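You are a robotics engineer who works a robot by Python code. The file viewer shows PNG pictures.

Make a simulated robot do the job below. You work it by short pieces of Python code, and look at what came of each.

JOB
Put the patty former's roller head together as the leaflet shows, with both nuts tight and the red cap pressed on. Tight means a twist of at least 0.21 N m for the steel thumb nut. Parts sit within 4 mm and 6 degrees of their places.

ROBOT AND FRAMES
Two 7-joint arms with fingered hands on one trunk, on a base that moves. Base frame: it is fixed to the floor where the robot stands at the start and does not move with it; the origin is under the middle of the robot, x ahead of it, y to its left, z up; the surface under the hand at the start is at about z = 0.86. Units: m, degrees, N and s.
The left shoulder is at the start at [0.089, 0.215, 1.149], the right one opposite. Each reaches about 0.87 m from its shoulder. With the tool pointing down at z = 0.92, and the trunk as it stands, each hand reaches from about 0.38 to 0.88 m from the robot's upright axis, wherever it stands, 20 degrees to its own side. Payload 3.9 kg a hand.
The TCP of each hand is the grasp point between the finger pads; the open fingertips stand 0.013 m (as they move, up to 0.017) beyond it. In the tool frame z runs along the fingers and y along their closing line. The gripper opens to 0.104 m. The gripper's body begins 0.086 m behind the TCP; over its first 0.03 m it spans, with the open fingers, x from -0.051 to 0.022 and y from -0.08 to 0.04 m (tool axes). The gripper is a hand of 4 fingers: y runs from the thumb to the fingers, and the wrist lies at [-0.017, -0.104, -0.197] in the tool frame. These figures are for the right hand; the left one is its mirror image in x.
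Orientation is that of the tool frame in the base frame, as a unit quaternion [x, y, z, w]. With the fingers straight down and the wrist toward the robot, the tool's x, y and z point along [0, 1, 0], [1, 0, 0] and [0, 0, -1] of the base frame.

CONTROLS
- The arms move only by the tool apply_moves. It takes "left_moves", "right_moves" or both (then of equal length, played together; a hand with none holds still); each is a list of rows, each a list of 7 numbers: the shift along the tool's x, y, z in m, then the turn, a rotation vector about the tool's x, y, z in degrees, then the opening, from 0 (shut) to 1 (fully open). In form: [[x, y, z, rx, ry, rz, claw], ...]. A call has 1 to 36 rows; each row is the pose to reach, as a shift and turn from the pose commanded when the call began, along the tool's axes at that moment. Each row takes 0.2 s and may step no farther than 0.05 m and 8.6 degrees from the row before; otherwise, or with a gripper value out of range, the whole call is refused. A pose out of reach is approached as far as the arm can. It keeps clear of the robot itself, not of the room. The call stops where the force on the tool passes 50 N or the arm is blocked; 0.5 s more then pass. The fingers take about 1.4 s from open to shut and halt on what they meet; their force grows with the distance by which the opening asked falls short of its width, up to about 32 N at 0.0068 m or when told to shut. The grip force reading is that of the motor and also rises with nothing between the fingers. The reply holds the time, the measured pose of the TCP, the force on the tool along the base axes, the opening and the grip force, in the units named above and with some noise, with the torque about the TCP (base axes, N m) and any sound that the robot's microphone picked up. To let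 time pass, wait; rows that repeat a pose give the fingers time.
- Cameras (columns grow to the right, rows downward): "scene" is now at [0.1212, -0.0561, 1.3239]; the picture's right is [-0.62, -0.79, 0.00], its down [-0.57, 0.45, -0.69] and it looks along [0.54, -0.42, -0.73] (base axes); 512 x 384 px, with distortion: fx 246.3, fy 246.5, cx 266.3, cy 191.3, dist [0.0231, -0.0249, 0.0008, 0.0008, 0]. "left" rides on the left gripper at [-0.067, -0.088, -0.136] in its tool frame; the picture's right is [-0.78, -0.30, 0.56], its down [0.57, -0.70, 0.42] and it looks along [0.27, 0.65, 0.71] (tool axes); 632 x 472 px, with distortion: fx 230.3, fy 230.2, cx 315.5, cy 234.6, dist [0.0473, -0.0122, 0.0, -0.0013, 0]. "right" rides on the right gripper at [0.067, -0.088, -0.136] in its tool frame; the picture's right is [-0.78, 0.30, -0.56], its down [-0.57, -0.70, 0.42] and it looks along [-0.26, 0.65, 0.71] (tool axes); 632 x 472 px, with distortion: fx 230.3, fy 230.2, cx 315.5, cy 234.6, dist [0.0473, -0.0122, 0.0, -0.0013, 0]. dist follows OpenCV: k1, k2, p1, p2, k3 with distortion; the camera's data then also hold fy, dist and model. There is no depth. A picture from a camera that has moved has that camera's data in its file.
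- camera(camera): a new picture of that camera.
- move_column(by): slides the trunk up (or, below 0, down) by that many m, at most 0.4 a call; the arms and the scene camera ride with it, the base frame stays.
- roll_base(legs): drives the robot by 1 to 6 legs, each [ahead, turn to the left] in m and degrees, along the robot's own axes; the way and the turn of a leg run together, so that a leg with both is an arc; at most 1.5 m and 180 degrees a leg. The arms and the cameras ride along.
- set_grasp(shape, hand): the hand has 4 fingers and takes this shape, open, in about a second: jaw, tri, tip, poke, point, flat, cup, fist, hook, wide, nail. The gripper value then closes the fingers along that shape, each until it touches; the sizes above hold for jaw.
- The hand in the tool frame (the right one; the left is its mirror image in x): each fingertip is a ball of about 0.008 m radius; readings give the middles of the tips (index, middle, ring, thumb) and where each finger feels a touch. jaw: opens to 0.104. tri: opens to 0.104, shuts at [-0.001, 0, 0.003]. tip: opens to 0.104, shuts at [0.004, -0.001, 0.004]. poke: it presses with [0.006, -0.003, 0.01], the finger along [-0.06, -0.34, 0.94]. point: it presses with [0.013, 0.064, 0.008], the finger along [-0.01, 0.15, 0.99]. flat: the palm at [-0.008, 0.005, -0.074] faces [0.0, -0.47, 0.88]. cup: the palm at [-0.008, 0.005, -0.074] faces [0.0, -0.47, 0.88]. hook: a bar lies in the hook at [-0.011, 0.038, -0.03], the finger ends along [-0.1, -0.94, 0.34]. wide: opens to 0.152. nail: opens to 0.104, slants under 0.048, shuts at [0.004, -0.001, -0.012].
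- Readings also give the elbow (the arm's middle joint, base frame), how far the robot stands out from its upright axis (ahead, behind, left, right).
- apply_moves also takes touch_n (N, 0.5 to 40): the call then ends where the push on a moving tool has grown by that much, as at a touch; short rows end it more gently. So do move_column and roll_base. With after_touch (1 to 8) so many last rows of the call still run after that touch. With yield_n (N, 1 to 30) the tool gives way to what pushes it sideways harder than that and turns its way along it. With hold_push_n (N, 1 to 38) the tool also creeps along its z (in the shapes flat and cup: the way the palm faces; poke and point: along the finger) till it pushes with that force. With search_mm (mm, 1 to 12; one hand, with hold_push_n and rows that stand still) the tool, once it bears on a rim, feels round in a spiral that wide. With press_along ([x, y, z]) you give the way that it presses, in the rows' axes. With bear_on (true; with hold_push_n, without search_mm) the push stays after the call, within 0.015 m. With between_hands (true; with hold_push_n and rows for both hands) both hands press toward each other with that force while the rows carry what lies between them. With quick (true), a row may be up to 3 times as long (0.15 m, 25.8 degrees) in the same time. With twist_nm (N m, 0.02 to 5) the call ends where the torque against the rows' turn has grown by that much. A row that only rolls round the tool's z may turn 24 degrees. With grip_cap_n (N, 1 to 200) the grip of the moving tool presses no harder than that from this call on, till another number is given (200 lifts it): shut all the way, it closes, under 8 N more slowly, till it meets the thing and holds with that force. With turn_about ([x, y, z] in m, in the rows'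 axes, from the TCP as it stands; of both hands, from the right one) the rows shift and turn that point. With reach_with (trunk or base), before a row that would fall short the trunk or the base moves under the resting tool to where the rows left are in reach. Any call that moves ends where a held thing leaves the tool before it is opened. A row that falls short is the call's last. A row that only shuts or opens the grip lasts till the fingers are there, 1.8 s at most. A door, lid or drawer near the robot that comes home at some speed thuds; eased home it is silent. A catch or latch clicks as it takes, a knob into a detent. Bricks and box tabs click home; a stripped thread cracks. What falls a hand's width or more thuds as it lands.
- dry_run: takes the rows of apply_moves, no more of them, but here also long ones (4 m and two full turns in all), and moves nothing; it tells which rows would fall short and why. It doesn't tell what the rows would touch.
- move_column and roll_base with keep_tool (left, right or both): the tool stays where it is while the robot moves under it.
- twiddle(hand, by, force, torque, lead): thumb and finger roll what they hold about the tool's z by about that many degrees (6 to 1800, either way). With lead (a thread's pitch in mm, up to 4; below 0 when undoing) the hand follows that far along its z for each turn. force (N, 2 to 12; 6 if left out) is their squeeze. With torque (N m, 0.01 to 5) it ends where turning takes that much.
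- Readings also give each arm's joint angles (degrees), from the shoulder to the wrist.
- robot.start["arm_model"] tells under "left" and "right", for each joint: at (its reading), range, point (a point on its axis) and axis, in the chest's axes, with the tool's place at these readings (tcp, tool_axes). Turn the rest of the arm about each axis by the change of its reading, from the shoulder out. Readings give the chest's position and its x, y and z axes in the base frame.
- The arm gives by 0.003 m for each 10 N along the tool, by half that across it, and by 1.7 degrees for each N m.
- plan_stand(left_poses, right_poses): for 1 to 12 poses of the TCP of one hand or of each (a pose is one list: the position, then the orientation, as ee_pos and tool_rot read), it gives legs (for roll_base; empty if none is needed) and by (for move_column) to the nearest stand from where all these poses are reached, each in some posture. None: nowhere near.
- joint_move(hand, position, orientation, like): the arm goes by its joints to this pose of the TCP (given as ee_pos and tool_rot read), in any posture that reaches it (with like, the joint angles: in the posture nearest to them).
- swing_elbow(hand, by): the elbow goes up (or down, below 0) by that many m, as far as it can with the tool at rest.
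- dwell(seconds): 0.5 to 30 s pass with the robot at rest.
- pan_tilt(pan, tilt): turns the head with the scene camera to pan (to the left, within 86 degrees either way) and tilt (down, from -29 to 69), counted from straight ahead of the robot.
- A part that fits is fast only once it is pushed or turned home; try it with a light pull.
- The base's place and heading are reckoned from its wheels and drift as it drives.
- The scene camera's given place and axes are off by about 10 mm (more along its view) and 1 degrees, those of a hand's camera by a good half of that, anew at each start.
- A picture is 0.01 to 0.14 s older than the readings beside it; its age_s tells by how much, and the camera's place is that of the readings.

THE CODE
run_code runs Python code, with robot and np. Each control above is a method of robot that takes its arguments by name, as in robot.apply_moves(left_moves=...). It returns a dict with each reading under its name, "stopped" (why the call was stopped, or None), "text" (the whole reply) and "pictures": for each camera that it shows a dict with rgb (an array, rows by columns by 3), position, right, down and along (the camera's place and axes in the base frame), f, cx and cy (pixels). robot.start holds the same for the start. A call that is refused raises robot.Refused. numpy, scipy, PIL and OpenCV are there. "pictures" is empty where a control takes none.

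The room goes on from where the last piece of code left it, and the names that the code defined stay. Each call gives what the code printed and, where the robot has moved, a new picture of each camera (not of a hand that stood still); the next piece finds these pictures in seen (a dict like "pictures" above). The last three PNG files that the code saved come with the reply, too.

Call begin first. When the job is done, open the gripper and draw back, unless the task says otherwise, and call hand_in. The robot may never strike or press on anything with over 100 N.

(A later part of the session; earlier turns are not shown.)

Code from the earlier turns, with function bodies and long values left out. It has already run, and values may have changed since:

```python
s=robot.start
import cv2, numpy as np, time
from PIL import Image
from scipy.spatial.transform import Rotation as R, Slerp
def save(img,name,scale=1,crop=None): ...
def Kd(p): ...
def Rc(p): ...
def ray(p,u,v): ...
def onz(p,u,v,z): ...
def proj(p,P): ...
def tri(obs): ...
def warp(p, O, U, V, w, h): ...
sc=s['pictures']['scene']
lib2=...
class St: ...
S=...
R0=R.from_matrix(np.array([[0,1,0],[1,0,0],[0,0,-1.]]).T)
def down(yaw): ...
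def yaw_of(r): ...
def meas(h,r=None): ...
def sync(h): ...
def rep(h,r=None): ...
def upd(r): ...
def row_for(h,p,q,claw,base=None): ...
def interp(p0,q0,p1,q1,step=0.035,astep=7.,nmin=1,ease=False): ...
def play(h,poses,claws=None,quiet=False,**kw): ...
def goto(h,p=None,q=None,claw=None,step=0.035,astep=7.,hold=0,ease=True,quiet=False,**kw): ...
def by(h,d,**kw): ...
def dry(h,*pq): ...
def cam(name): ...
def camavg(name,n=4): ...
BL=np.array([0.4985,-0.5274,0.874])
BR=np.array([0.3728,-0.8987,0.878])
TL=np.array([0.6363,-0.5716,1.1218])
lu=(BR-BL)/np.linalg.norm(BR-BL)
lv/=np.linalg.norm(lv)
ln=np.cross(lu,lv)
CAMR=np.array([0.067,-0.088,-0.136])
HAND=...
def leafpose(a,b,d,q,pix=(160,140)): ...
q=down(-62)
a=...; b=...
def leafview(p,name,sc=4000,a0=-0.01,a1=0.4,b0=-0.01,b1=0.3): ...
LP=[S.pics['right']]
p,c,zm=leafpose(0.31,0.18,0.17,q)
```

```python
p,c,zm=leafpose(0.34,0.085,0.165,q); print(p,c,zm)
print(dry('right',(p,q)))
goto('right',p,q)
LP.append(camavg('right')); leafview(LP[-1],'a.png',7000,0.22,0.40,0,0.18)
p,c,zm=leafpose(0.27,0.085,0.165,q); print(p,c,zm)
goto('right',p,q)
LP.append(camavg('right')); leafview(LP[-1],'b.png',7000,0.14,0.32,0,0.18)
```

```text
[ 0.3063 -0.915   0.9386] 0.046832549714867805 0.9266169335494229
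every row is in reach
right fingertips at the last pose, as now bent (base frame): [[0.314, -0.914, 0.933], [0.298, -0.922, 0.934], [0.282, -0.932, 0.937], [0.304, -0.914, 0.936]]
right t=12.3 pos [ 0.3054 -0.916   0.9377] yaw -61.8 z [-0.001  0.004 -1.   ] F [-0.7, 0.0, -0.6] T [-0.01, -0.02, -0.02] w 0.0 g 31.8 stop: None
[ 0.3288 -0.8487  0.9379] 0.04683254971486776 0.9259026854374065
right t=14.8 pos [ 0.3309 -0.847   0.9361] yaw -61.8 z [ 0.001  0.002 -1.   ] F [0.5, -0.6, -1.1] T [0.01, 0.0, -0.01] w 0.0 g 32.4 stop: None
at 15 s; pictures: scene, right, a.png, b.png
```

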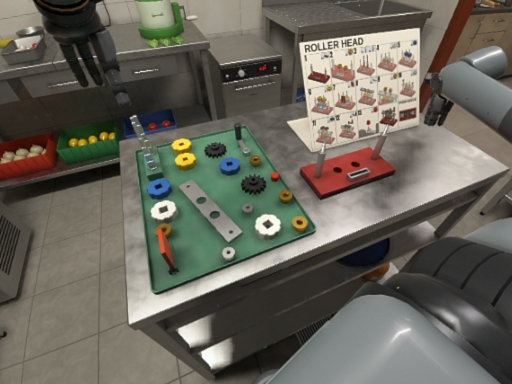

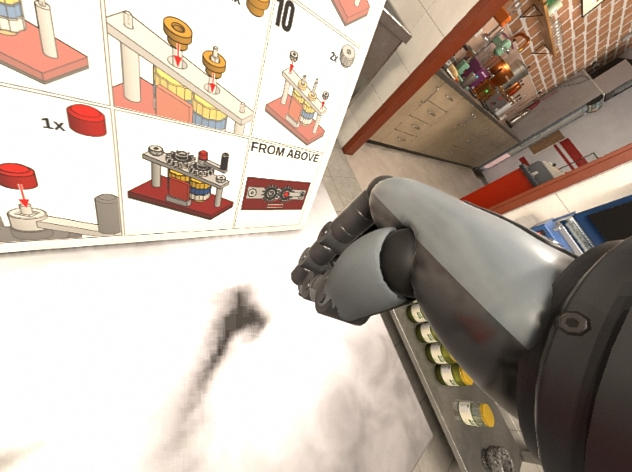

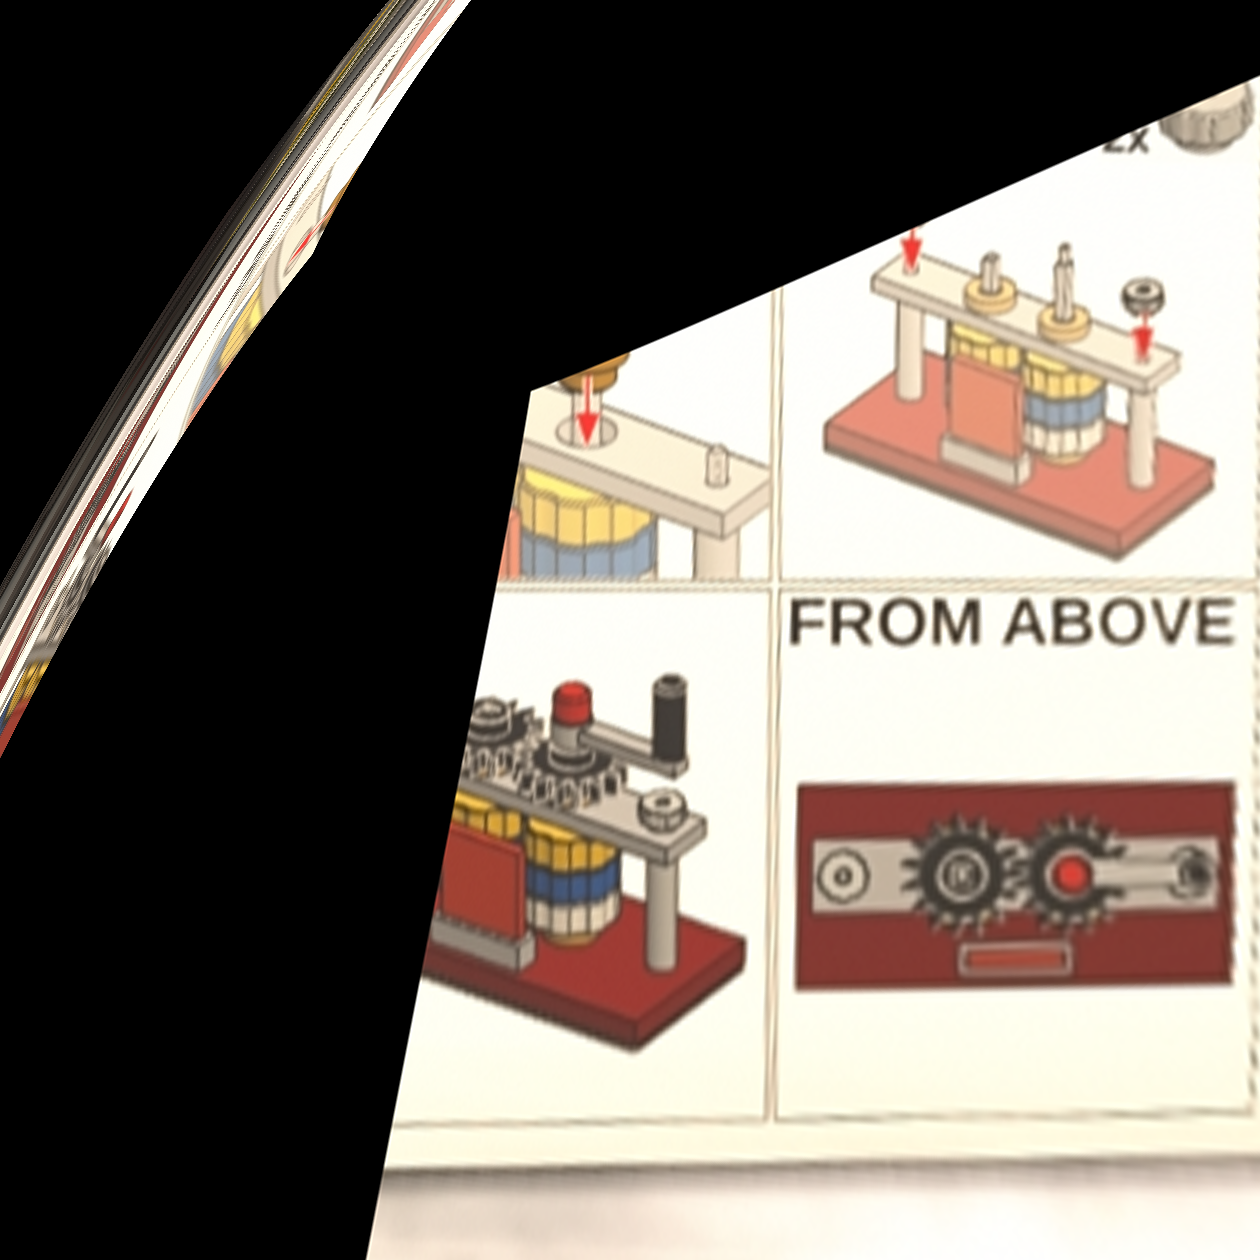

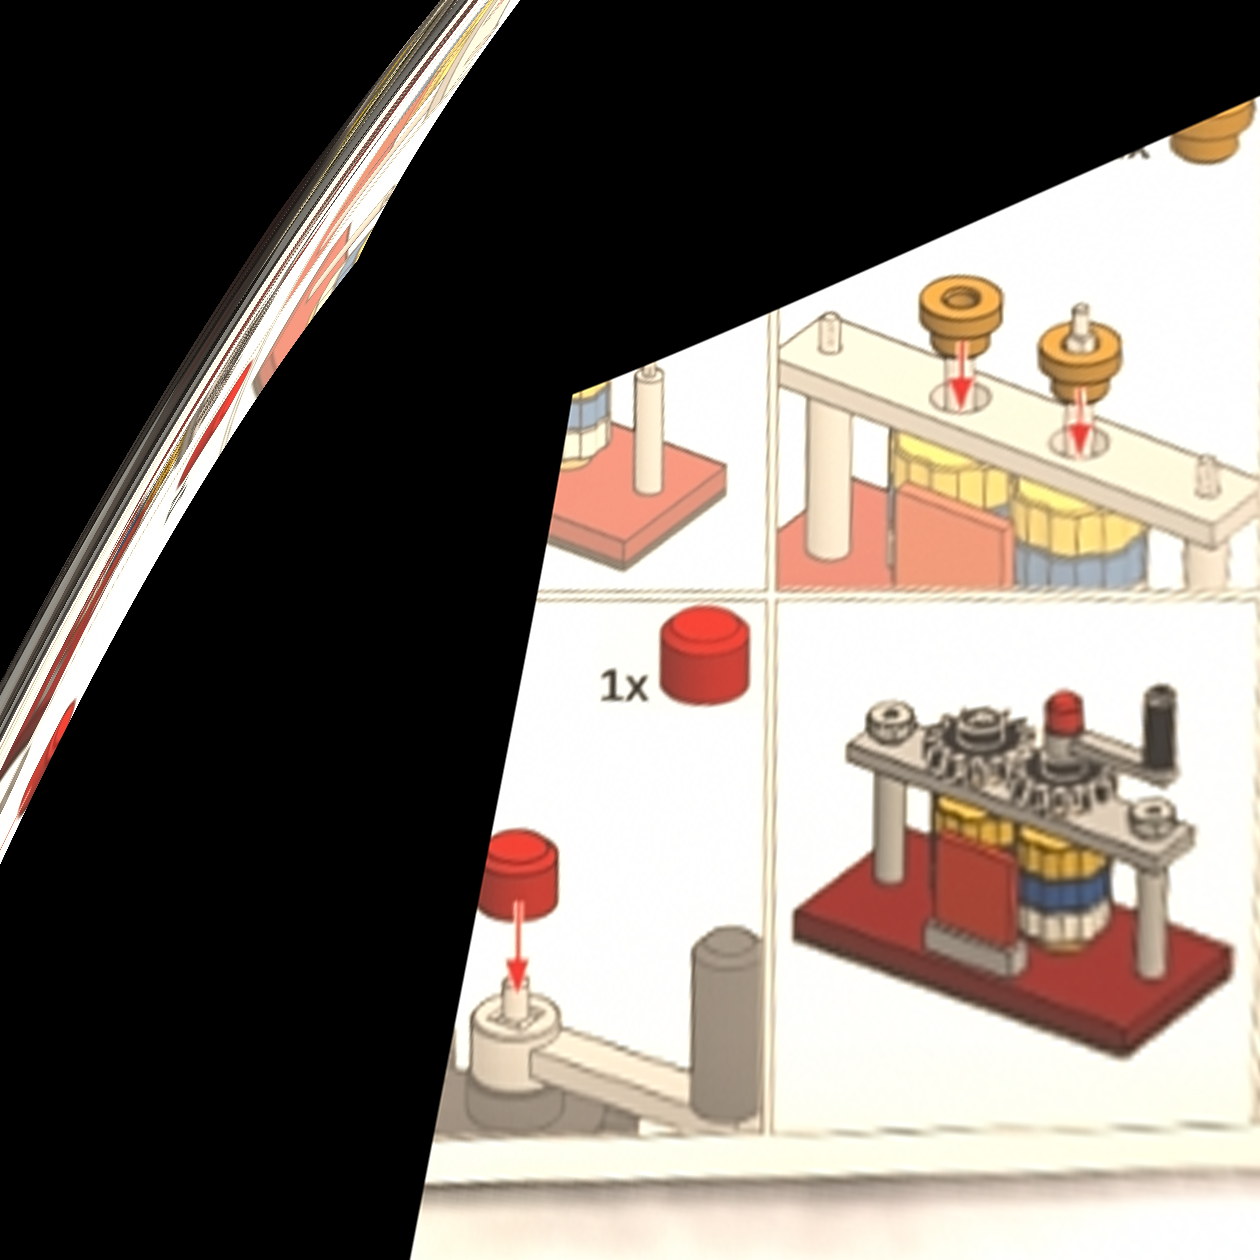

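```python
goto('right',[0.33,-0.83,1.10],claw=0.3)
P=[];C=[];Q=[];A=[]
for i in range(8):
    r=upd(robot.dwell(seconds=0.5)); pc=cam('right')
    P.append(r['right_ee_pos']);Q.append(r['right_tool_rot']);C.append(pc['position']);A.append(pc['along'])
    print(r['right_ee_pos'],r['right_tool_rot'],pc['position'],pc['along'],r['right_joint angles'],r['chest position'],r['right_force'])
print(np.std(P,0),np.std(C,0),np.mean(P,0)-S.cmd['right'][0])
print(r['text'])
```

```text
right t=18.7 pos [ 0.331  -0.8311  1.0979] yaw -61.8 z [-0.001  0.004 -1.   ] F [0.3, 0.3, 0.0] T [0.03, 0.02, -0.04] w 0.0301 g 0.1 stop: None
[0.331, -0.8305, 1.098] [0.97, 0.244, 0.0, -0.002] [ 0.3484 -0.7224  1.2326] [ 0.0723 -0.6946 -0.7157] [-35.4, 91.2, 53.0, 68.4, 68.0, -77.4, 30.0] [0.0001, -0.0003, 1.1311] [-0.6, -0.6, 0.1]
[0.331, -0.8305, 1.0979] [0.97, 0.244, 0.0, -0.002] [ 0.3483 -0.7224  1.2325] [ 0.0724 -0.6946 -0.7158] [-35.4, 91.2, 53.0, 68.4, 68.0, -77.4, 30.0] [0.0001, -0.0003, 1.1311] [-0.9, 0.3, -0.7]
[0.3309, -0.8305, 1.0978] [0.97, 0.244, 0.0, -0.002] [ 0.3483 -0.7225  1.2324] [ 0.0724 -0.6945 -0.7159] [-35.4, 91.2, 53.0, 68.4, 68.0, -77.4, 30.0] [0.0001, -0.0003, 1.1311] [0.1, 0.5, 0.5]
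[0.3309, -0.8305, 1.0978] [0.97, 0.244, 0.0, -0.002] [ 0.3483 -0.7225  1.2324] [ 0.0723 -0.6945 -0.7159] [-35.4, 91.2, 53.0, 68.4, 68.0, -77.4, 30.0] [0.0001, -0.0003, 1.1311] [0.0, -0.1, 0.0]
[0.3309, -0.8305, 1.0978] [0.97, 0.244, 0.0, -0.002] [ 0.3483 -0.7225  1.2324] [ 0.0724 -0.6945 -0.7159] [-35.4, 91.2, 53.0, 68.4, 68.0, -77.4, 30.0] [0.0001, -0.0004, 1.1311] [0.3, -0.2, -0.3]
[0.3309, -0.8305, 1.0978] [0.97, 0.244, 0.0, -0.002] [ 0.3483 -0.7225  1.2325] [ 0.0724 -0.6945 -0.7158] [-35.4, 91.2, 53.0, 68.4, 68.0, -77.4, 30.0] [0.0001, -0.0004, 1.1311] [0.4, -0.7, -1.2]
[0.3309, -0.8305, 1.0978] [0.97, 0.244, 0.0, -0.002] [ 0.3483 -0.7225  1.2325] [ 0.0724 -0.6945 -0.7158] [-35.4, 91.2, 53.0, 68.4, 68.0, -77.4, 30.0] [0.0001, -0.0004, 1.1311] [-0.2, 0.3, 0.2]
[0.3309, -0.8305, 1.0978] [0.97, 0.244, 0.0, -0.002] [ 0.3483 -0.7225  1.2324] [ 0.0724 -0.6945 -0.7158] [-35.4, 91.2, 53.0, 68.4, 68.0, -77.4, 30.0] [0.0001, -0.0004, 1.1311] [0.2, -1.1, 0.1]
[0.     0.     0.0001] [0.     0.     0.0001] [ 0.0009 -0.0005 -0.0022]
clock: 22.7
left_ee_pos: [0.6156, -0.0988, 1.1464]
left_tool_rot: [0.707, 0.707, 0.0, 0.0]
left_force: [-1.0, -0.3, -0.1]
left_mean force: [-0.1, 0.45, 0.44]
left_torque: [0.01, -0.01, -0.03]
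left_gripper_width: 0.1039
left_grasp_force: 0.0
left_shape: jaw
left_fingertips: [[-0.0119, 0.059, 0.003], [0.0114, 0.06, 0.0034], [0.0346, 0.0599, 0.0012], [-0.0001, -0.0601, 0.0014]]
left_joint angles: [109.5, 29.2, -68.9, 60.9, -104.6, 85.6, -125.0]
left_elbow: [0.3553, 0.2145, 1.2692]
right_ee_pos: [0.3309, -0.8305, 1.0978]
right_tool_rot: [0.97, 0.244, 0.0, -0.002]
right_force: [0.2, -1.1, 0.1]
right_mean force: [0.04, -0.05, 0.06]
right_torque: [0.04, 0.0, -0.01]
right_gripper_width: 0.0301
right_grasp_force: 0.1
right_shape: jaw
right_fingertips: [[0.0099, 0.0233, 0.0045], [-0.0113, 0.0227, 0.0042], [-0.032, 0.0248, -0.0001], [0.0005, -0.0243, 0.0032]]
right_joint angles: [-35.4, 91.2, 53.0, 68.4, 68.0, -77.4, 30.0]
right_elbow: [0.0396, -0.5105, 1.1633]
trunk travel left (down, up): [-0.58, 0.36]
robot x, y, heading: [-0.0013, -0.0019, 0.1]
stands out: [0.694, 0.235, 0.294, 0.901]
chest position: [0.0001, -0.0004, 1.1311]
chest axes: [[1.0, 0.0, -0.0001], [0.0, 1.0, 0.0003], [0.0001, -0.0003, 1.0]]
head pan, tilt: [-38.2, 46.7]
at 23 s; pictures: scene, right
```

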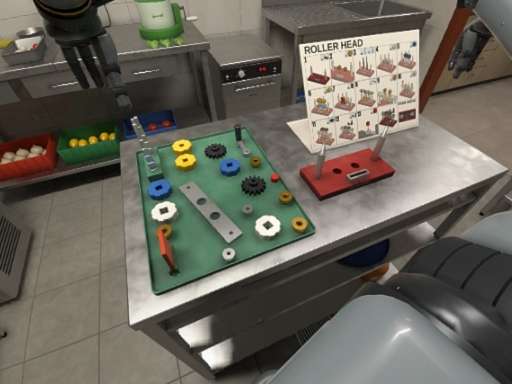

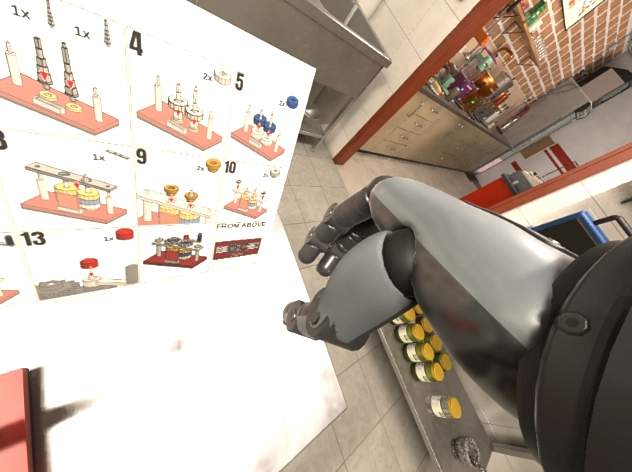

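```python
lib3 = r'''
from scipy.optimize import least_squares
AM=robot.start['arm_model']
def _rot(a,t):
    a=a/np.linalg.norm(a);K=np.array([[0,-a[2],a[1]],[a[2],0,-a[0]],[-a[1],a[0],0]])
    return np.eye(3)+np.sin(t)*K+(1-np.cos(t))*K@K
def fk(h,j,full=False):
    m=AM[h];Rm=np.eye(3);t=np.zeros(3);pts=[];axs=[]
    for i in range(7):
        a=np.array(m['axis'][i]);p=np.array(m['point'][i])
        pts.append(Rm@p+t);axs.append(Rm@a)
        Ri=_rot(a,np.radians(j[i]-m['at'][i]))
        t=t+Rm@(p-Ri@p);Rm=Rm@Ri
    P=Rm@np.array(m['tcp'])+t;Q=Rm@np.array(m['tool_axes']).T
    return (P,Q,np.array(pts),np.array(axs)) if full else (P,Q)
def ik(h,p,q,j0,chest=(0,0,1.13),head=0.,margin=3,it=60):
    Rh=R.from_euler('z',head,degrees=True)
    pc=Rh.inv().apply(np.array(p)-np.array(chest));qc=(Rh.inv()*q).as_matrix()
    rg=np.array(AM[h]['range']);lo=rg[:,0]+margin;hi=rg[:,1]-margin
    j=np.clip(np.array(j0,float),lo,hi);mid=(lo+hi)/2
    for k in range(it):
        P,Q,pts,axs=fk(h,j,True)
        e=np.concatenate([pc-P,0.25*R.from_matrix(qc@Q.T).as_rotvec()])
        if np.linalg.norm(e)<3e-4: break
        J=np.concatenate([np.cross(axs,P-pts),0.25*axs],1).T
        w=np.ones(7)
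        for _ in range(3):
            Jw=J*w;d=w*(Jw.T@np.linalg.solve(Jw@Jw.T+4e-4*np.eye(6),e))
            bad=((j<=lo+1e-6)&(d<0))|((j>=hi-1e-6)&(d>0))
            if not bad.any():break
            w[bad]=0
        d=np.degrees(d);d*=min(1,15/max(abs(d).max(),1e-9))
        j=np.clip(j+d,lo,hi)
    return j,float(np.linalg.norm(e))
'''
open('/workdir/lib3.py','w').write(lib3)
exec(lib3)
print(fk('right',S.last['right_joint angles'])[0]+S.last['chest position'],S.last['right_ee_pos'])
parts=dict(shaftA=(150,162),shaftB=(152,170),y1=(181,144),y2=(184,159),g1=(215,148),g2=(253,182),crank=(246,149),b1=(229,163),b2=(158,186),w1=(163,209),w2=(268,224),bu1=(255,159),bu2=(286,194),bu3=(299,221),bu4=(163,228),cap=(275,175),n1=(247,207),n2=(228,252),bridge=(207,206),scr=(168,258),holeL=(338,169),holeR=(356,163))
PP={k:onz(sc,u,v,0.89) for k,(u,v) in parts.items()}
t0=time.time()
for head in(0,-15):
  print('head',head)
  for k in ['shaftA','y1','g1','crank','b2','w1','bu4','scr','n2','bu3','holeL']:
    out=k.ljust(7)+str(PP[k][:2])
    for h in('right','left'):
        out+='  '+h[0]+':'
        for yaw in range(-120,121,15):
            j,e=ik(h,[*PP[k][:2],0.9],down(yaw),[20,45,30,90,60,-70,0] if h=='right' else [60,45,-30,90,-60,70,-40],head=head)
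            out+=('#' if e<1e-3 else '.')+('|' if yaw==-15 or yaw==0 else '')
    print(out)
print(time.time()-t0)
```

```text
[ 0.3299 -0.8313  1.0981] [0.3309, -0.8305, 1.0978]
head 0
shaftA [ 0.7233 -0.1279]  r:...#####|#|#####...  l:.......#|#|........
y1     [ 0.7477 -0.2293]  r:...#####|#|####....  l:........|.|........
g1     [ 0.6691 -0.2982]  r:########|#|######..  l:........|.|........
crank  [ 0.6098 -0.366 ]  r:########|#|########  l:........|.|........
b2     [ 0.6212 -0.11  ]  r:...#####|#|########  l:.##...##|#|####....
w1     [ 0.5434 -0.0911]  r:.....###|#|########  l:###..###|#|#######.
bu4    [ 0.4936 -0.0709]  r:.....###|#|########  l:###..###|#|########
scr    [ 0.4208 -0.0512]  r:......##|#|########  l:###.####|#|########
n2     [ 0.3602 -0.1485]  r:.....##.|.|......##  l:########|#|########
bu3    [ 0.3287 -0.3096]  r:........|.|....####  l:########|#|#.......
holeL  [ 0.3887 -0.5071]  r:########|#|########  l:........|.|........
head -15
shaftA [ 0.7233 -0.1279]  r:.....###|#|###.....  l:......##|#|###.....
y1     [ 0.7477 -0.2293]  r:.....###|#|##......  l:.......#|.|........
g1     [ 0.6691 -0.2982]  r:..######|#|####....  l:......##|#|........
crank  [ 0.6098 -0.366 ]  r:########|#|######..  l:.....###|.|........
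b2     [ 0.6212 -0.11  ]  r:...#####|#|#######.  l:###..###|#|######..
w1     [ 0.5434 -0.0911]  r:#....###|#|########  l:##...###|#|########
bu4    [ 0.4936 -0.0709]  r:......##|#|########  l:###.####|#|########
scr    [ 0.4208 -0.0512]  r:......##|#|########  l:###.####|#|########
n2     [ 0.3602 -0.1485]  r:.....###|#|##.#####  l:##.#####|#|########
bu3    [ 0.3287 -0.3096]  r:...###..|.|...#####  l:########|#|#####...
holeL  [ 0.3887 -0.5071]  r:########|#|########  l:........|.|........
30.432674884796143
at 23 s; pictures: none, as the robot has not moved
```

```python
goto('right',[0.36,-0.60,1.16],down(-30))
goto('right',[0.45,-0.35,1.16],down(0))
goto('left',[0.55,0.15,1.16],down(0))
r=upd(robot.roll_base(legs=[[0,-15]])); print(r['text'])
r=upd(robot.dwell(seconds=1.0))
sync('left');sync('right');rep('left');rep('right')
```

```text
right t=24.9 pos [ 0.3591 -0.6016  1.1614] yaw -30.0 z [ 0.    -0.004 -1.   ] F [-0.3, -0.3, 0.0] T [0.0, -0.03, -0.03] w 0.0301 g 0.1 stop: None
right t=27.3 pos [ 0.4493 -0.3492  1.1568] yaw -0.2 z [ 0.001  0.001 -1.   ] F [-0.9, -0.5, 0.0] T [0.02, 0.0, -0.01] w 0.0301 g 0.1 stop: None
left t=29.7 pos [0.5486 0.1504 1.1607] yaw -0.0 z [-0.001 -0.001 -1.   ] F [-0.1, -0.2, 0.8] T [-0.02, -0.03, 0.03] w 0.1039 g 0.1 stop: None
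clock: 31.4
left_ee_pos: [0.5691, 0.0065, 1.161]
left_tool_rot: [0.793, 0.61, 0.0, 0.0]
left_force: [-0.4, -0.4, -0.5]
left_torque: [-0.02, 0.0, -0.02]
left_gripper_width: 0.1039
left_grasp_force: 0.0
left_shape: jaw
left_fingertips: [[-0.0119, 0.059, 0.003], [0.0114, 0.06, 0.0034], [0.0346, 0.0599, 0.0012], [-0.0001, -0.0601, 0.0014]]
left_joint angles: [96.5, 76.9, -60.5, 99.2, -93.8, 86.0, -134.5]
left_elbow: [0.3588, 0.3545, 1.251]
right_ee_pos: [0.3445, -0.454, 1.1572]
right_tool_rot: [0.793, 0.609, 0.003, 0.0]
right_force: [0.9, 0.2, 1.4]
right_torque: [0.03, -0.02, 0.01]
right_gripper_width: 0.0301
right_grasp_force: 0.0
right_shape: jaw
right_fingertips: [[0.0099, 0.0233, 0.0045], [-0.0112, 0.0245, 0.0038], [-0.032, 0.0248, -0.0001], [0.0005, -0.0243, 0.0032]]
right_joint angles: [-26.5, 98.0, 61.8, 126.8, 97.0, -83.2, 38.6]
right_elbow: [-0.0684, -0.5063, 1.1864]
trunk travel left (down, up): [-0.577, 0.363]
robot x, y, heading: [0.0001, -0.0023, -14.7]
stands out: [0.626, 0.24, 0.499, 0.58]
chest position: [-0.0003, -0.002, 1.1237]
chest axes: [[0.9669, -0.2551, -0.0001], [0.2551, 0.9669, 0.0005], [-0.0001, -0.0005, 1.0]]
head pan, tilt: [-38.2, 46.7]
left t=32.4 pos [0.5692 0.0064 1.1609] yaw -14.9 z [ 0.  0. -1.] F [0.0, -0.6, 0.1] T [0.0, 0.01, -0.02] w 0.1039 g 0.1 stop: None
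right t=32.4 pos [ 0.3444 -0.4539  1.1573] yaw -15.0 z [ 0.005  0.004 -1.   ] F [0.6, -0.6, 0.3] T [0.01, 0.01, -0.01] w 0.0301 g 0.0 stop: None
at 32 s; pictures: scene, right, left
```

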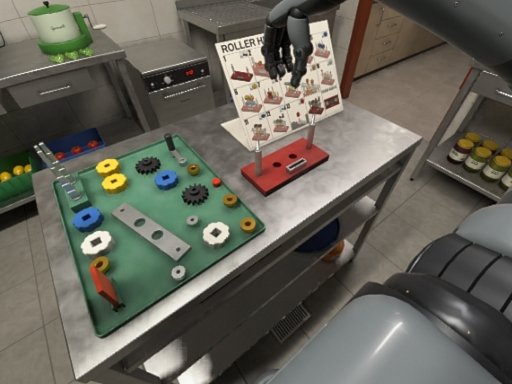

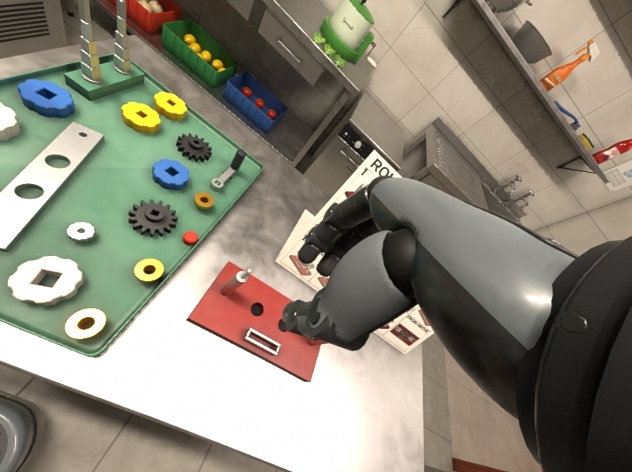

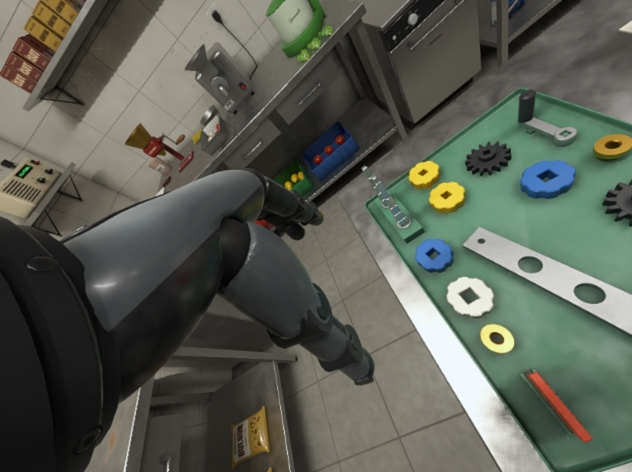

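```python
lib4 = r'''
import pickle
if not hasattr(S,'shots'): S.shots=[]
def shot(h,n=2,settle=0.5):
    if settle: upd(robot.dwell(seconds=settle))
    p=camavg(h,n); p=dict(p); p['hand']=h; p['clock']=S.last['clock']
    if h!='scene':
        p['ee']=np.array(S.last[h+'_ee_pos']); p['q']=np.array(S.last[h+'_tool_rot']); p['j']=np.array(S.last[h+'_joint angles']); p['tips']=np.array(S.last[h+'_fingertips']);p['chest']=np.array(S.last['chest position'])
    p['id']=len(S.shots); S.shots.append(p); return p
def tilt(yaw,rx=0,ry=0): return down(yaw)*R.from_rotvec(np.radians([rx,ry,0]))
def safe_goto(h,p,q,**kw):
    p0,q0=S.cmd[h]
    t=dry(h,(np.array(p,float),q))
    if not t.startswith('every row'):
        print('SKIP',p,t[:400]); return None
    return goto(h,p,q,**kw)
def mosaic(ims,name,cols=3,scale=1):
    h=max(i.shape[0] for i in ims);w=max(i.shape[1] for i in ims)
    rows=(len(ims)+cols-1)//cols
    M=np.zeros((rows*h,cols*w,3),np.uint8)
    for k,i in enumerate(ims): M[(k//cols)*h:(k//cols)*h+i.shape[0],(k%cols)*w:(k%cols)*w+i.shape[1]]=i
    save(M,name,scale)
'''
open('/workdir/lib4.py','w').write(lib4)
exec(lib4)
robot.pan_tilt(pan=-25,tilt=46)
goto('left',[0.50,0.15,1.16],quiet=True)
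plan=[([0.36,-0.55,1.12],tilt(-15)),([0.36,-0.58,1.08],tilt(-45)),([0.42,-0.58,1.10],tilt(-45,0,-15)),([0.40,-0.48,1.08],tilt(-30,15,0)),([0.45,-0.42,1.05],tilt(0,0,0)),
([0.55,-0.40,1.03],tilt(-20,0,0)),([0.60,-0.33,1.05],tilt(-15,15,10)),([0.58,-0.22,1.05],tilt(15,0,0)),([0.50,-0.25,1.03],tilt(45,0,0)),([0.50,-0.35,1.08],tilt(75,0,0)),([0.48,-0.15,1.06],tilt(20,-10,-10)),([0.45,-0.25,1.05],tilt(-10,-15,0))]
ids=[]
for p,q in plan:
    if safe_goto('right',p,q) is not None: ids.append(shot('right')['id'])
mosaic([S.shots[i]['rgb'] for i in ids[:6]],'a.png');mosaic([S.shots[i]['rgb'] for i in ids[6:]],'b.png')
for i in ids:
    p=S.shots[i];q=R.from_quat(p['q']);print(q.inv().apply(p['position']-p['ee']),R.from_matrix(q.inv().as_matrix()@Rc(p)).as_rotvec(degrees=True))
```

```text
right t=36.9 pos [ 0.3597 -0.5498  1.1212] yaw -14.8 z [-0.006 -0.002 -1.   ] F [-0.1, -0.1, 0.5] T [0.02, -0.03, 0.02] w 0.0301 g 0.1 stop: None
right t=39.1 pos [ 0.3587 -0.5795  1.0819] yaw -45.0 z [-0.005 -0.004 -1.   ] F [-0.8, -0.5, 0.8] T [0.04, 0.02, 0.01] w 0.0301 g 0.0 stop: None
right t=41.1 pos [ 0.4177 -0.5782  1.1014] yaw -45.0 z [-0.189 -0.181 -0.965] F [-0.2, 0.1, 0.4] T [-0.01, 0.0, 0.0] w 0.0301 g 0.2 stop: None
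right t=43.3 pos [ 0.4013 -0.4801  1.0808] yaw -30.0 z [-0.228  0.129 -0.965] F [-0.5, -0.6, 0.6] T [0.02, 0.01, -0.01] w 0.0301 g 0.1 stop: None
right t=45.5 pos [ 0.45   -0.4178  1.0497] yaw 0.3 z [-0.006 -0.003 -1.   ] F [0.2, -0.2, 0.9] T [0.0, 0.01, 0.0] w 0.0301 g 0.1 stop: None
right t=47.5 pos [ 0.5503 -0.3983  1.027 ] yaw -20.0 z [-0.001  0.002 -1.   ] F [-0.4, 0.3, -0.6] T [0.0, 0.01, -0.02] w 0.0301 g 0.0 stop: None
SKIP [0.6, -0.33, 1.05] right hand would fall short: row 1 (row 1: joint 1, 2 at its end (1 is at the shoulder); short by 0.053 m and 11.0 degrees; another posture of the arm reaches the last pose; with reach_with the robot looks for a place from which the rows are in reach)
right fingertips at the last pose, as now bent (base frame): [[0.622, -0.324, 1.041], [0.618, -0.343, 1.038], [0.613, -0.364, 1.038], [0.576, -0.322
SKIP [0.58, -0.22, 1.05] right hand would fall short: row 1 (row 1: joint 1, 2 at its end (1 is at the shoulder); short by 0.076 m and 14.0 degrees; another posture of the arm reaches the last pose; with reach_with the robot looks for a place from which the rows are in reach)
right fingertips at the last pose, as now bent (base frame): [[0.599, -0.203, 1.045], [0.605, -0.223, 1.045], [0.611, -0.243, 1.049], [0.556, -0.224
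right t=50.8 pos [ 0.4968 -0.2486  1.029 ] yaw 45.2 z [-0.003 -0.001 -1.   ] F [-0.2, 0.6, -0.1] T [0.0, -0.02, 0.01] w 0.0301 g 0.0 stop: None
SKIP [0.5, -0.35, 1.08] right hand would fall short: row 1 (row 1: joint 1, 2 at its end (1 is at the shoulder); short by 0.005 m and 1.0 degrees; another posture of the arm reaches the last pose; with reach_with the robot looks for a place from which the rows are in reach)
right fingertips at the last pose, as now bent (base frame): [[0.497, -0.324, 1.076], [0.516, -0.328, 1.076], [0.536, -0.333, 1.08], [0.493, -0.371, 
right t=53.1 pos [ 0.4799 -0.1476  1.0598] yaw 20.8 z [ 0.219 -0.103 -0.97 ] F [-0.9, 0.0, -0.4] T [0.01, -0.02, 0.01] w 0.0301 g 0.1 stop: None
right t=55.5 pos [ 0.4488 -0.2471  1.0498] yaw -9.9 z [ 0.252 -0.044 -0.967] F [0.2, 0.7, 0.7] T [0.0, 0.0, -0.01] w 0.0301 g 0.0 stop: None
[ 0.0668 -0.0887 -0.1356] [-35.9811  47.0382 139.8668]
[ 0.0658 -0.0881 -0.1351] [-35.8627  47.0011 139.845 ]
[ 0.0678 -0.0888 -0.1361] [-36.0772  47.3655 139.8281]
[ 0.0678 -0.0903 -0.1353] [-35.9748  46.9804 139.752 ]
[ 0.0671 -0.089  -0.1352] [-36.1893  47.1018 139.8236]
[ 0.0667 -0.0886 -0.1363] [-35.8804  47.0948 139.7527]
[ 0.0661 -0.0883 -0.1352] [-35.9244  46.9783 139.7194]
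[ 0.067  -0.089  -0.1351] [-36.1068  47.1627 139.6489]
[ 0.0669 -0.0889 -0.1362] [-36.0261  47.0544 139.8422]
at 56 s; pictures: scene, right, left, a.png, b.png
```

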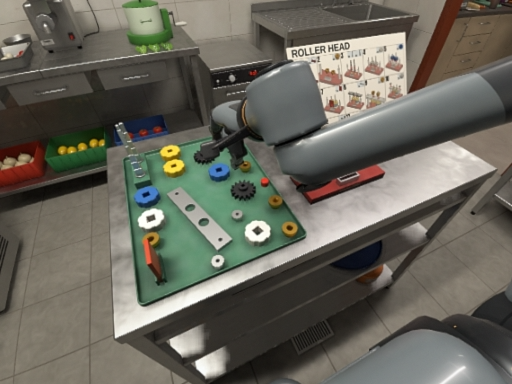

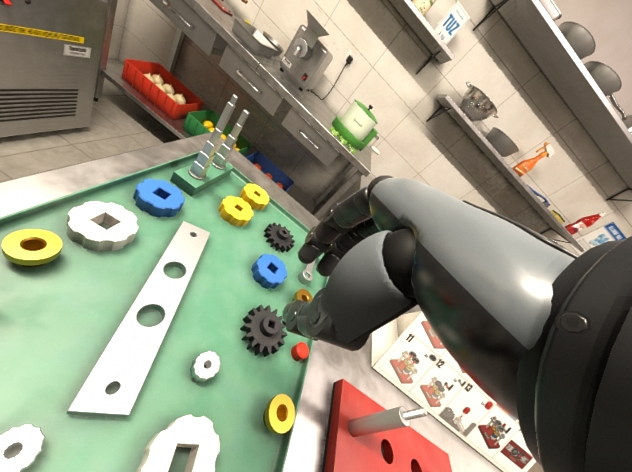

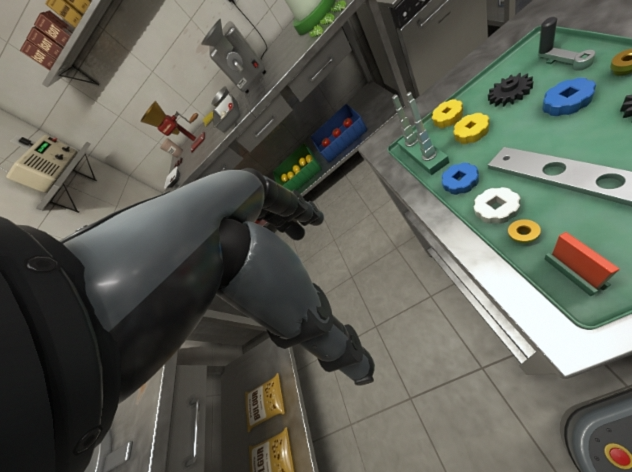

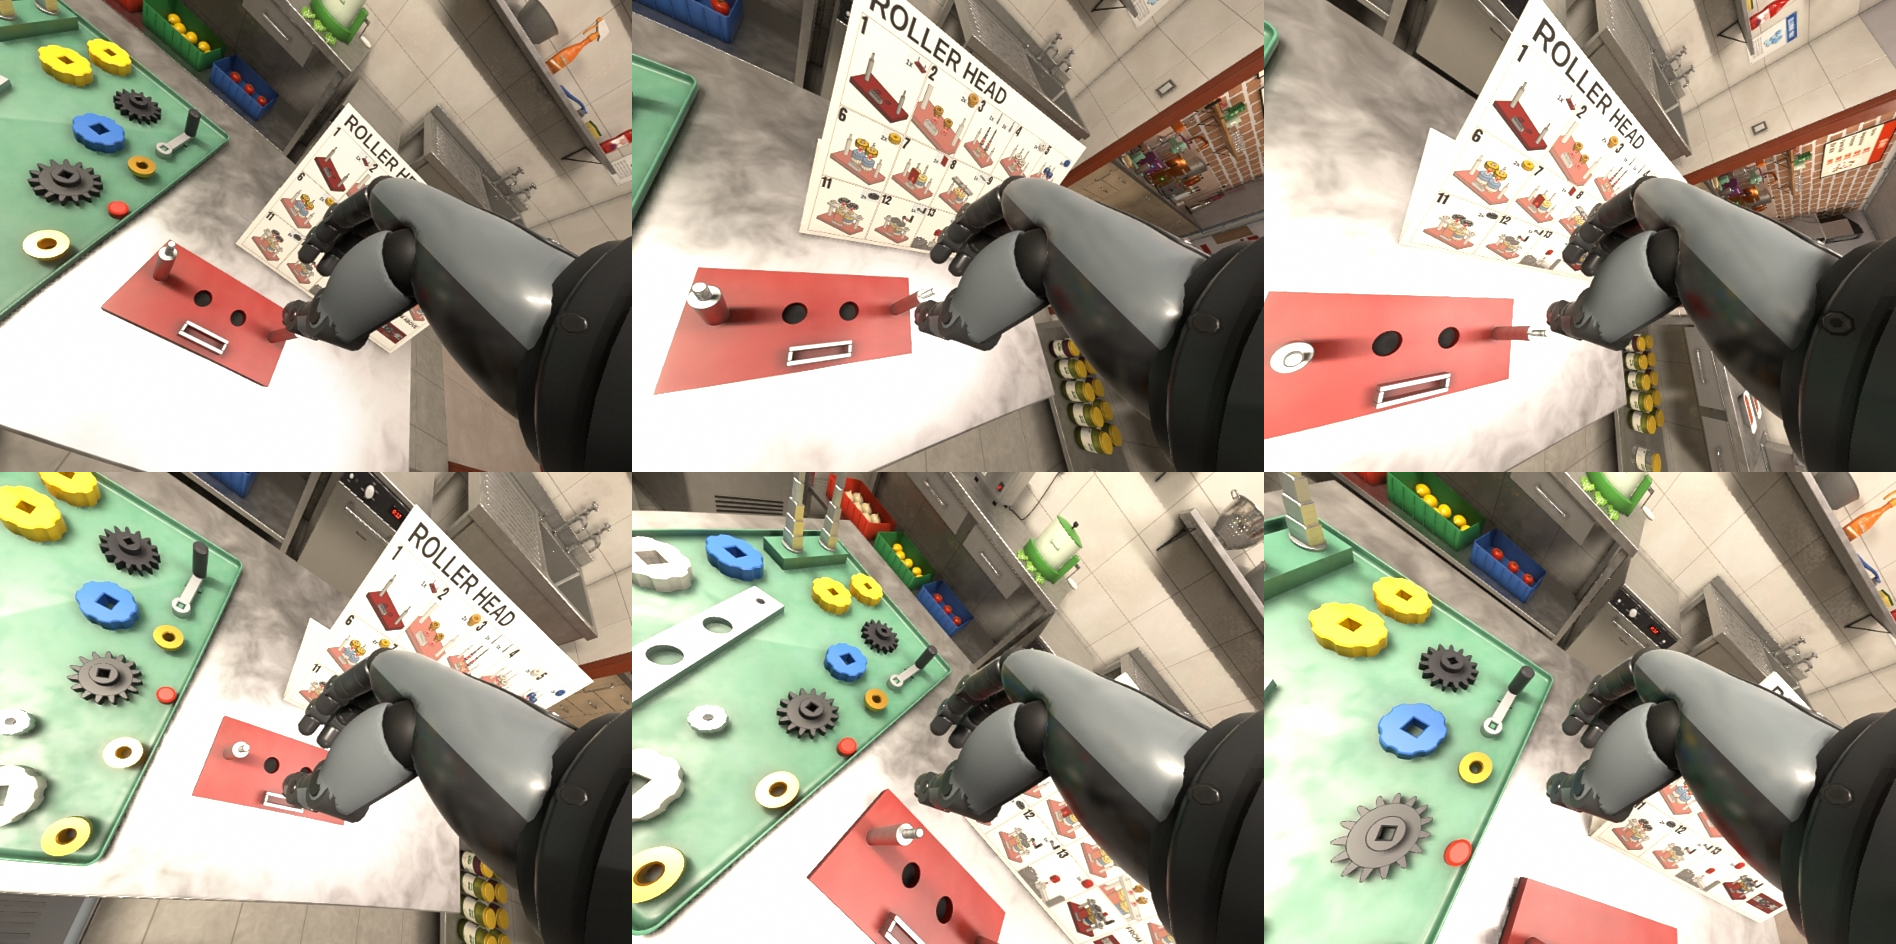

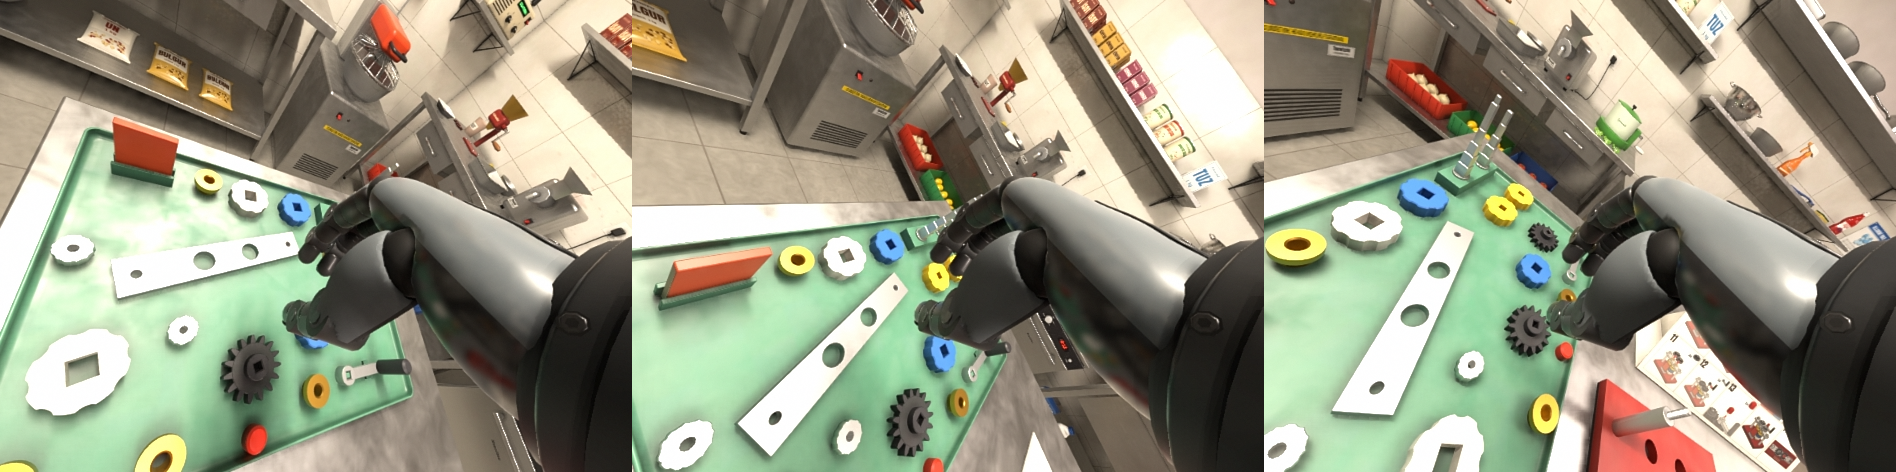

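```python
lib5 = r'''
def handmask(h):
    m=np.full((472,632),255,np.uint8)
    poly=np.array([[632,235],[560,235],[470,190],[390,165],[330,190],[290,215],[275,290],[250,400],[330,400],[440,380],[520,472],[632,472]])
    if h=='left': poly=np.array([[631-x,y] for x,y in poly])
    cv2.fillPoly(m,[poly.astype(np.int32)],0); return m
_sift=cv2.SIFT_create(nfeatures=5000,contrastThreshold=0.015,enable_precise_upscale=True)
def feats(p):
    if 'kp' not in p:
        g=cv2.cvtColor(p['rgb'],cv2.COLOR_RGB2GRAY)
        k,d=_sift.detectAndCompute(g,handmask(p['hand']) if p['hand']!='scene' else None)
        d=np.sqrt(d/d.sum(1,keepdims=True))
        p['kp']=np.array([x.pt for x in k]);p['ksz']=np.array([x.size for x in k]);p['desc']=d.astype(np.float32)
        K,dd=Kd(p)
        p['kn']=cv2.undistortPointsIter(p['kp'][:,None,:],K,dd,None,None,(3,50,1e-9))[:,0]
    return p
def dirs(p):
    d=np.c_[p['kn'],np.ones(len(p['kn']))]@Rc(p).T
    return d/np.linalg.norm(d,axis=1,keepdims=True)
def match(a,b,gate=0.03,ratio=0.8):
    feats(a);feats(b)
    da,db=dirs(a),dirs(b);t=b['position']-a['position'];t/=np.linalg.norm(t)
    n=np.cross(da,t);n/=np.linalg.norm(n,axis=1,keepdims=True)
    E=np.abs(n@db.T)
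    front=(da@t)[:,None]-(db@t)[None,:]
    D=np.sqrt(np.maximum(2-2*a['desc']@b['desc'].T,0))
    D[(E>gate)|(front<-gate)]=9
    o=np.argsort(D,1)[:,:2];i=np.arange(len(D))
    d1=D[i,o[:,0]];d2=D[i,o[:,1]]
    ok=(d1<0.45)&(d1<ratio*d2)&(np.argmin(D,0)[o[:,0]]==i)&(a['ksz']<12)
    return np.c_[i[ok],o[ok,0]]
'''
open('/workdir/lib5.py','w').write(lib5)
exec(lib5)
print(S.last['right_joint angles'],S.last['right_elbow'])
t0=time.time()
M={}
for a in ids:
    for b in ids:
        if a<b:
            m=match(S.shots[a],S.shots[b]); 
            if len(m)>12: M[a,b]=m
print({k:len(v) for k,v in M.items()},time.time()-t0)
# epipolar calibration
def tool_from_cam(p,X):  # nominal
    return None
Cn=np.array([0.0669,-0.0888,-0.1356]);Rn=R.from_rotvec([-35.99,47.08,139.79],degrees=True)
def pose_of(p,x,src):
    if src=='cam': Rb=Rc(p);Cb=p['position']
    else:
        q=R.from_quat(p['q']);Rb=(q*Rn).as_matrix();Cb=p['ee']+q.apply(Cn)
    return Cb+Rb@x[:3], Rb@R.from_rotvec(x[3:6]).as_matrix()
def epi(x,src,M=M):
    out=[];ps={i:pose_of(S.shots[i],x,src) for i in ids}
    for (a,b),m in M.items():
        A,B=S.shots[a],S.shots[b]
        xa=np.c_[A['kn'][m[:,0]],np.ones(len(m))];xb=np.c_[B['kn'][m[:,1]],np.ones(len(m))]
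        (Ca,Ra),(Cb,Rb)=ps[a],ps[b];t=Cb-Ca
        E=Ra.T@np.array([[0,-t[2],t[1]],[t[2],0,-t[0]],[-t[1],t[0],0]])@Rb
        la=xb@E.T;lb=xa@E
        out.append(230*np.sum(xa*la,1)/np.sqrt(la[:,0]**2+la[:,1]**2+lb[:,0]**2+lb[:,1]**2))
    return np.concatenate(out)
for src in('cam','ee'):
    r0=epi(np.zeros(6),src)
    res=least_squares(epi,np.zeros(6),args=(src,),loss='cauchy',f_scale=1.0,x_scale=0.01)
    res=least_squares(epi,res.x,args=(src,),loss='cauchy',f_scale=0.3,x_scale=0.01)
    print(src,np.median(abs(r0)),np.median(abs(res.fun)),res.x[:3]*1000,np.degrees(res.x[3:]),res.cost)
```

```text
[-41.1, 130.3, 52.8, 142.7, 55.3, -53.7, 93.7] [0.0406, -0.4675, 1.2921]
{(0, 1): 155, (0, 2): 88, (0, 3): 126, (0, 4): 136, (0, 5): 138, (0, 8): 54, (1, 2): 284, (1, 3): 131, (1, 5): 23, (2, 3): 151, (2, 5): 23, (3, 4): 70, (3, 5): 84, (3, 8): 20, (4, 5): 109, (4, 6): 16, (4, 7): 21, (4, 8): 100, (5, 6): 13, (5, 8): 57, (6, 7): 99, (6, 8): 35, (7, 8): 133} 2.879693031311035
cam 0.9155145341587037 0.2819534476321991 [ 5.9615 -1.9369 -0.3511] [ 0.3766  0.6072 -0.5119] 126.35479457059536
ee 1.1133410315021242 0.36475588697025757 [ 5.966  -0.0702  4.8186] [-0.2869  0.5629 -0.178 ] 142.77205021137928
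at 56 s; pictures: none, as the robot has not moved
```

```python
lib6 = r'''
def tracks_from(M):
    par={}
    def f(x):
        while par.setdefault(x,x)!=x: par[x]=par[par[x]]; x=par[x]
        return x
    for (a,b),m in M.items():
        for i,j in m: par[f((a,int(i)))]=f((b,int(j)))
    T={}
    for x in list(par): T.setdefault(f(x),[]).append(x)
    T=[t for t in T.values() if len(set(a for a,_ in t))==len(t)]
    ti=np.array([k for k,t in enumerate(T) for _ in t]);vi=np.array([a for t in T for a,_ in t])
    xn=np.array([S.shots[a]['kn'][i] for t in T for a,i in t])
    return ti,vi,xn
def ba_res(Cs,Rs,ti,vi,xn,ret=False):
    C=Cs[vi];Rm=Rs[vi];n=ti.max()+1
    a1=Rm[:,:,0]-xn[:,0:1]*Rm[:,:,2];a2=Rm[:,:,1]-xn[:,1:2]*Rm[:,:,2]
    Mx=a1[:,:,None]*a1[:,None,:]+a2[:,:,None]*a2[:,None,:]
    bx=np.einsum('nij,nj->ni',Mx,C);w=np.ones(len(ti))
    for it in range(2):
        A=np.zeros((n,3,3));b=np.zeros((n,3));np.add.at(A,ti,Mx*w[:,None,None]);np.add.at(b,ti,bx*w[:,None])
        X=np.linalg.solve(A+1e-12*np.eye(3),b[:,:,None])[:,:,0]
        Q=np.einsum('nji,nj->ni',Rm,X[ti]-C);w=1/np.maximum(np.abs(Q[:,2]),0.05)**2
    r=(Q[:,:2]/Q[:,2:]-xn)*230
    return (r,X,Q) if ret else r.ravel()
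def prune(ti,vi,xn,bad):
    bt=np.zeros(ti.max()+1,bool);bt[ti[bad]]=True;k=~bt[ti]
    return np.unique(ti[k],return_inverse=True)[1],vi[k],xn[k]
'''
open('/workdir/lib6.py','w').write(lib6)
exec(lib6)
x0=np.r_[0.00596,-0.0019,-0.00035,np.radians([0.3766,0.6072,-0.5119])]
def poses(x,src,dv=None):
    Cs=np.zeros((len(S.shots),3));Rs=np.tile(np.eye(3),(len(S.shots),1,1))
    for k,i in enumerate(ids):
        C,Rm=pose_of(S.shots[i],x,src)
        if dv is not None: C=C+dv[k,:3];Rm=R.from_rotvec(dv[k,3:]).as_matrix()@Rm
        Cs[i]=C;Rs[i]=Rm
    return Cs,Rs
ti,vi,xn=tracks_from(M)
r,X,Q=ba_res(*poses(x0,'cam'),ti,vi,xn,True)
ti,vi,xn=prune(ti,vi,xn,(np.linalg.norm(r,axis=1)>2.5)|(Q[:,2]<0.08));print(ti.max(),len(ti))
for src in('cam','ee'):
    res=least_squares(lambda x:ba_res(*poses(x,src),ti,vi,xn),x0,loss='cauchy',f_scale=0.3,x_scale=0.01)
    print(src,np.median(abs(res.fun)),res.x[:3]*1000,np.degrees(res.x[3:]),res.cost)
    def f(z):
        dv=z[6:].reshape(-1,6)
        return np.r_[ba_res(*poses(z[:6],src,dv),ti,vi,xn),(dv/np.r_[[0.001]*3,[0.003]*3]).ravel()*0.15]
    r2=least_squares(f,np.r_[res.x,np.zeros(6*len(ids))],loss='cauchy',f_scale=0.3,x_scale=0.01,max_nfev=30)
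    print('  free',np.median(abs(r2.fun)),r2.x[:3]*1000,np.degrees(r2.x[3:6]),r2.cost)
    dv=r2.x[6:].reshape(-1,6);print(np.c_[dv[:,:3]*1000,np.degrees(dv[:,3:])].round(2))
```

```text
1022 2383
cam 0.13188191371070745 [ 5.5746 -1.5782  0.2127] [ 0.3541  0.5861 -0.5264] 105.83354369842502
  free 0.09932481993194908 [ 6.2553 -0.3099  1.255 ] [ 0.285   0.5361 -0.4617] 88.83051837874704
[[-0.    0.19 -0.06  0.05 -0.04 -0.  ]
 [ 0.82  0.06  0.24 -0.02  0.04  0.03]
 [-1.02 -0.23 -0.59  0.   -0.04 -0.01]
 [ 0.16 -0.54 -0.13  0.01 -0.   -0.03]
 [ 0.08 -0.28  0.78 -0.01  0.03  0.04]
 [-0.52  0.29 -0.19  0.04 -0.03  0.  ]
 [ 0.55 -0.02  0.5  -0.02 -0.03 -0.01]
 [-0.39  0.03 -0.68  0.05 -0.02 -0.01]
 [ 0.24  0.49  0.15 -0.09  0.05 -0.01]]
ee 0.16246656991721758 [5.9213 0.0612 4.999 ] [-0.242   0.6192 -0.1541] 136.03204305059865
  free 0.09884707420785843 [5.7217 1.086  2.4466] [ 0.0778  0.5644 -0.3543] 88.91197789098358
[[-0.06  0.39  0.01  0.09 -0.   -0.07]
 [ 0.41 -1.36 -0.21  0.05  0.08  0.03]
 [-0.1   0.3  -0.65 -0.15 -0.16 -0.02]
 [-0.25  0.51 -0.22  0.06  0.06  0.01]
 [-0.25 -0.08  0.48 -0.07 -0.02 -0.07]
 [-0.37 -0.53  0.37  0.08 -0.02  0.08]
 [ 1.   -0.2   0.19  0.02  0.07  0.07]
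 [-0.37  0.09 -1.02 -0.01 -0.09  0.07]
 [ 0.17  0.48  1.04 -0.12  0.08 -0.08]]
at 56 s; pictures: none, as the robot has not moved
```

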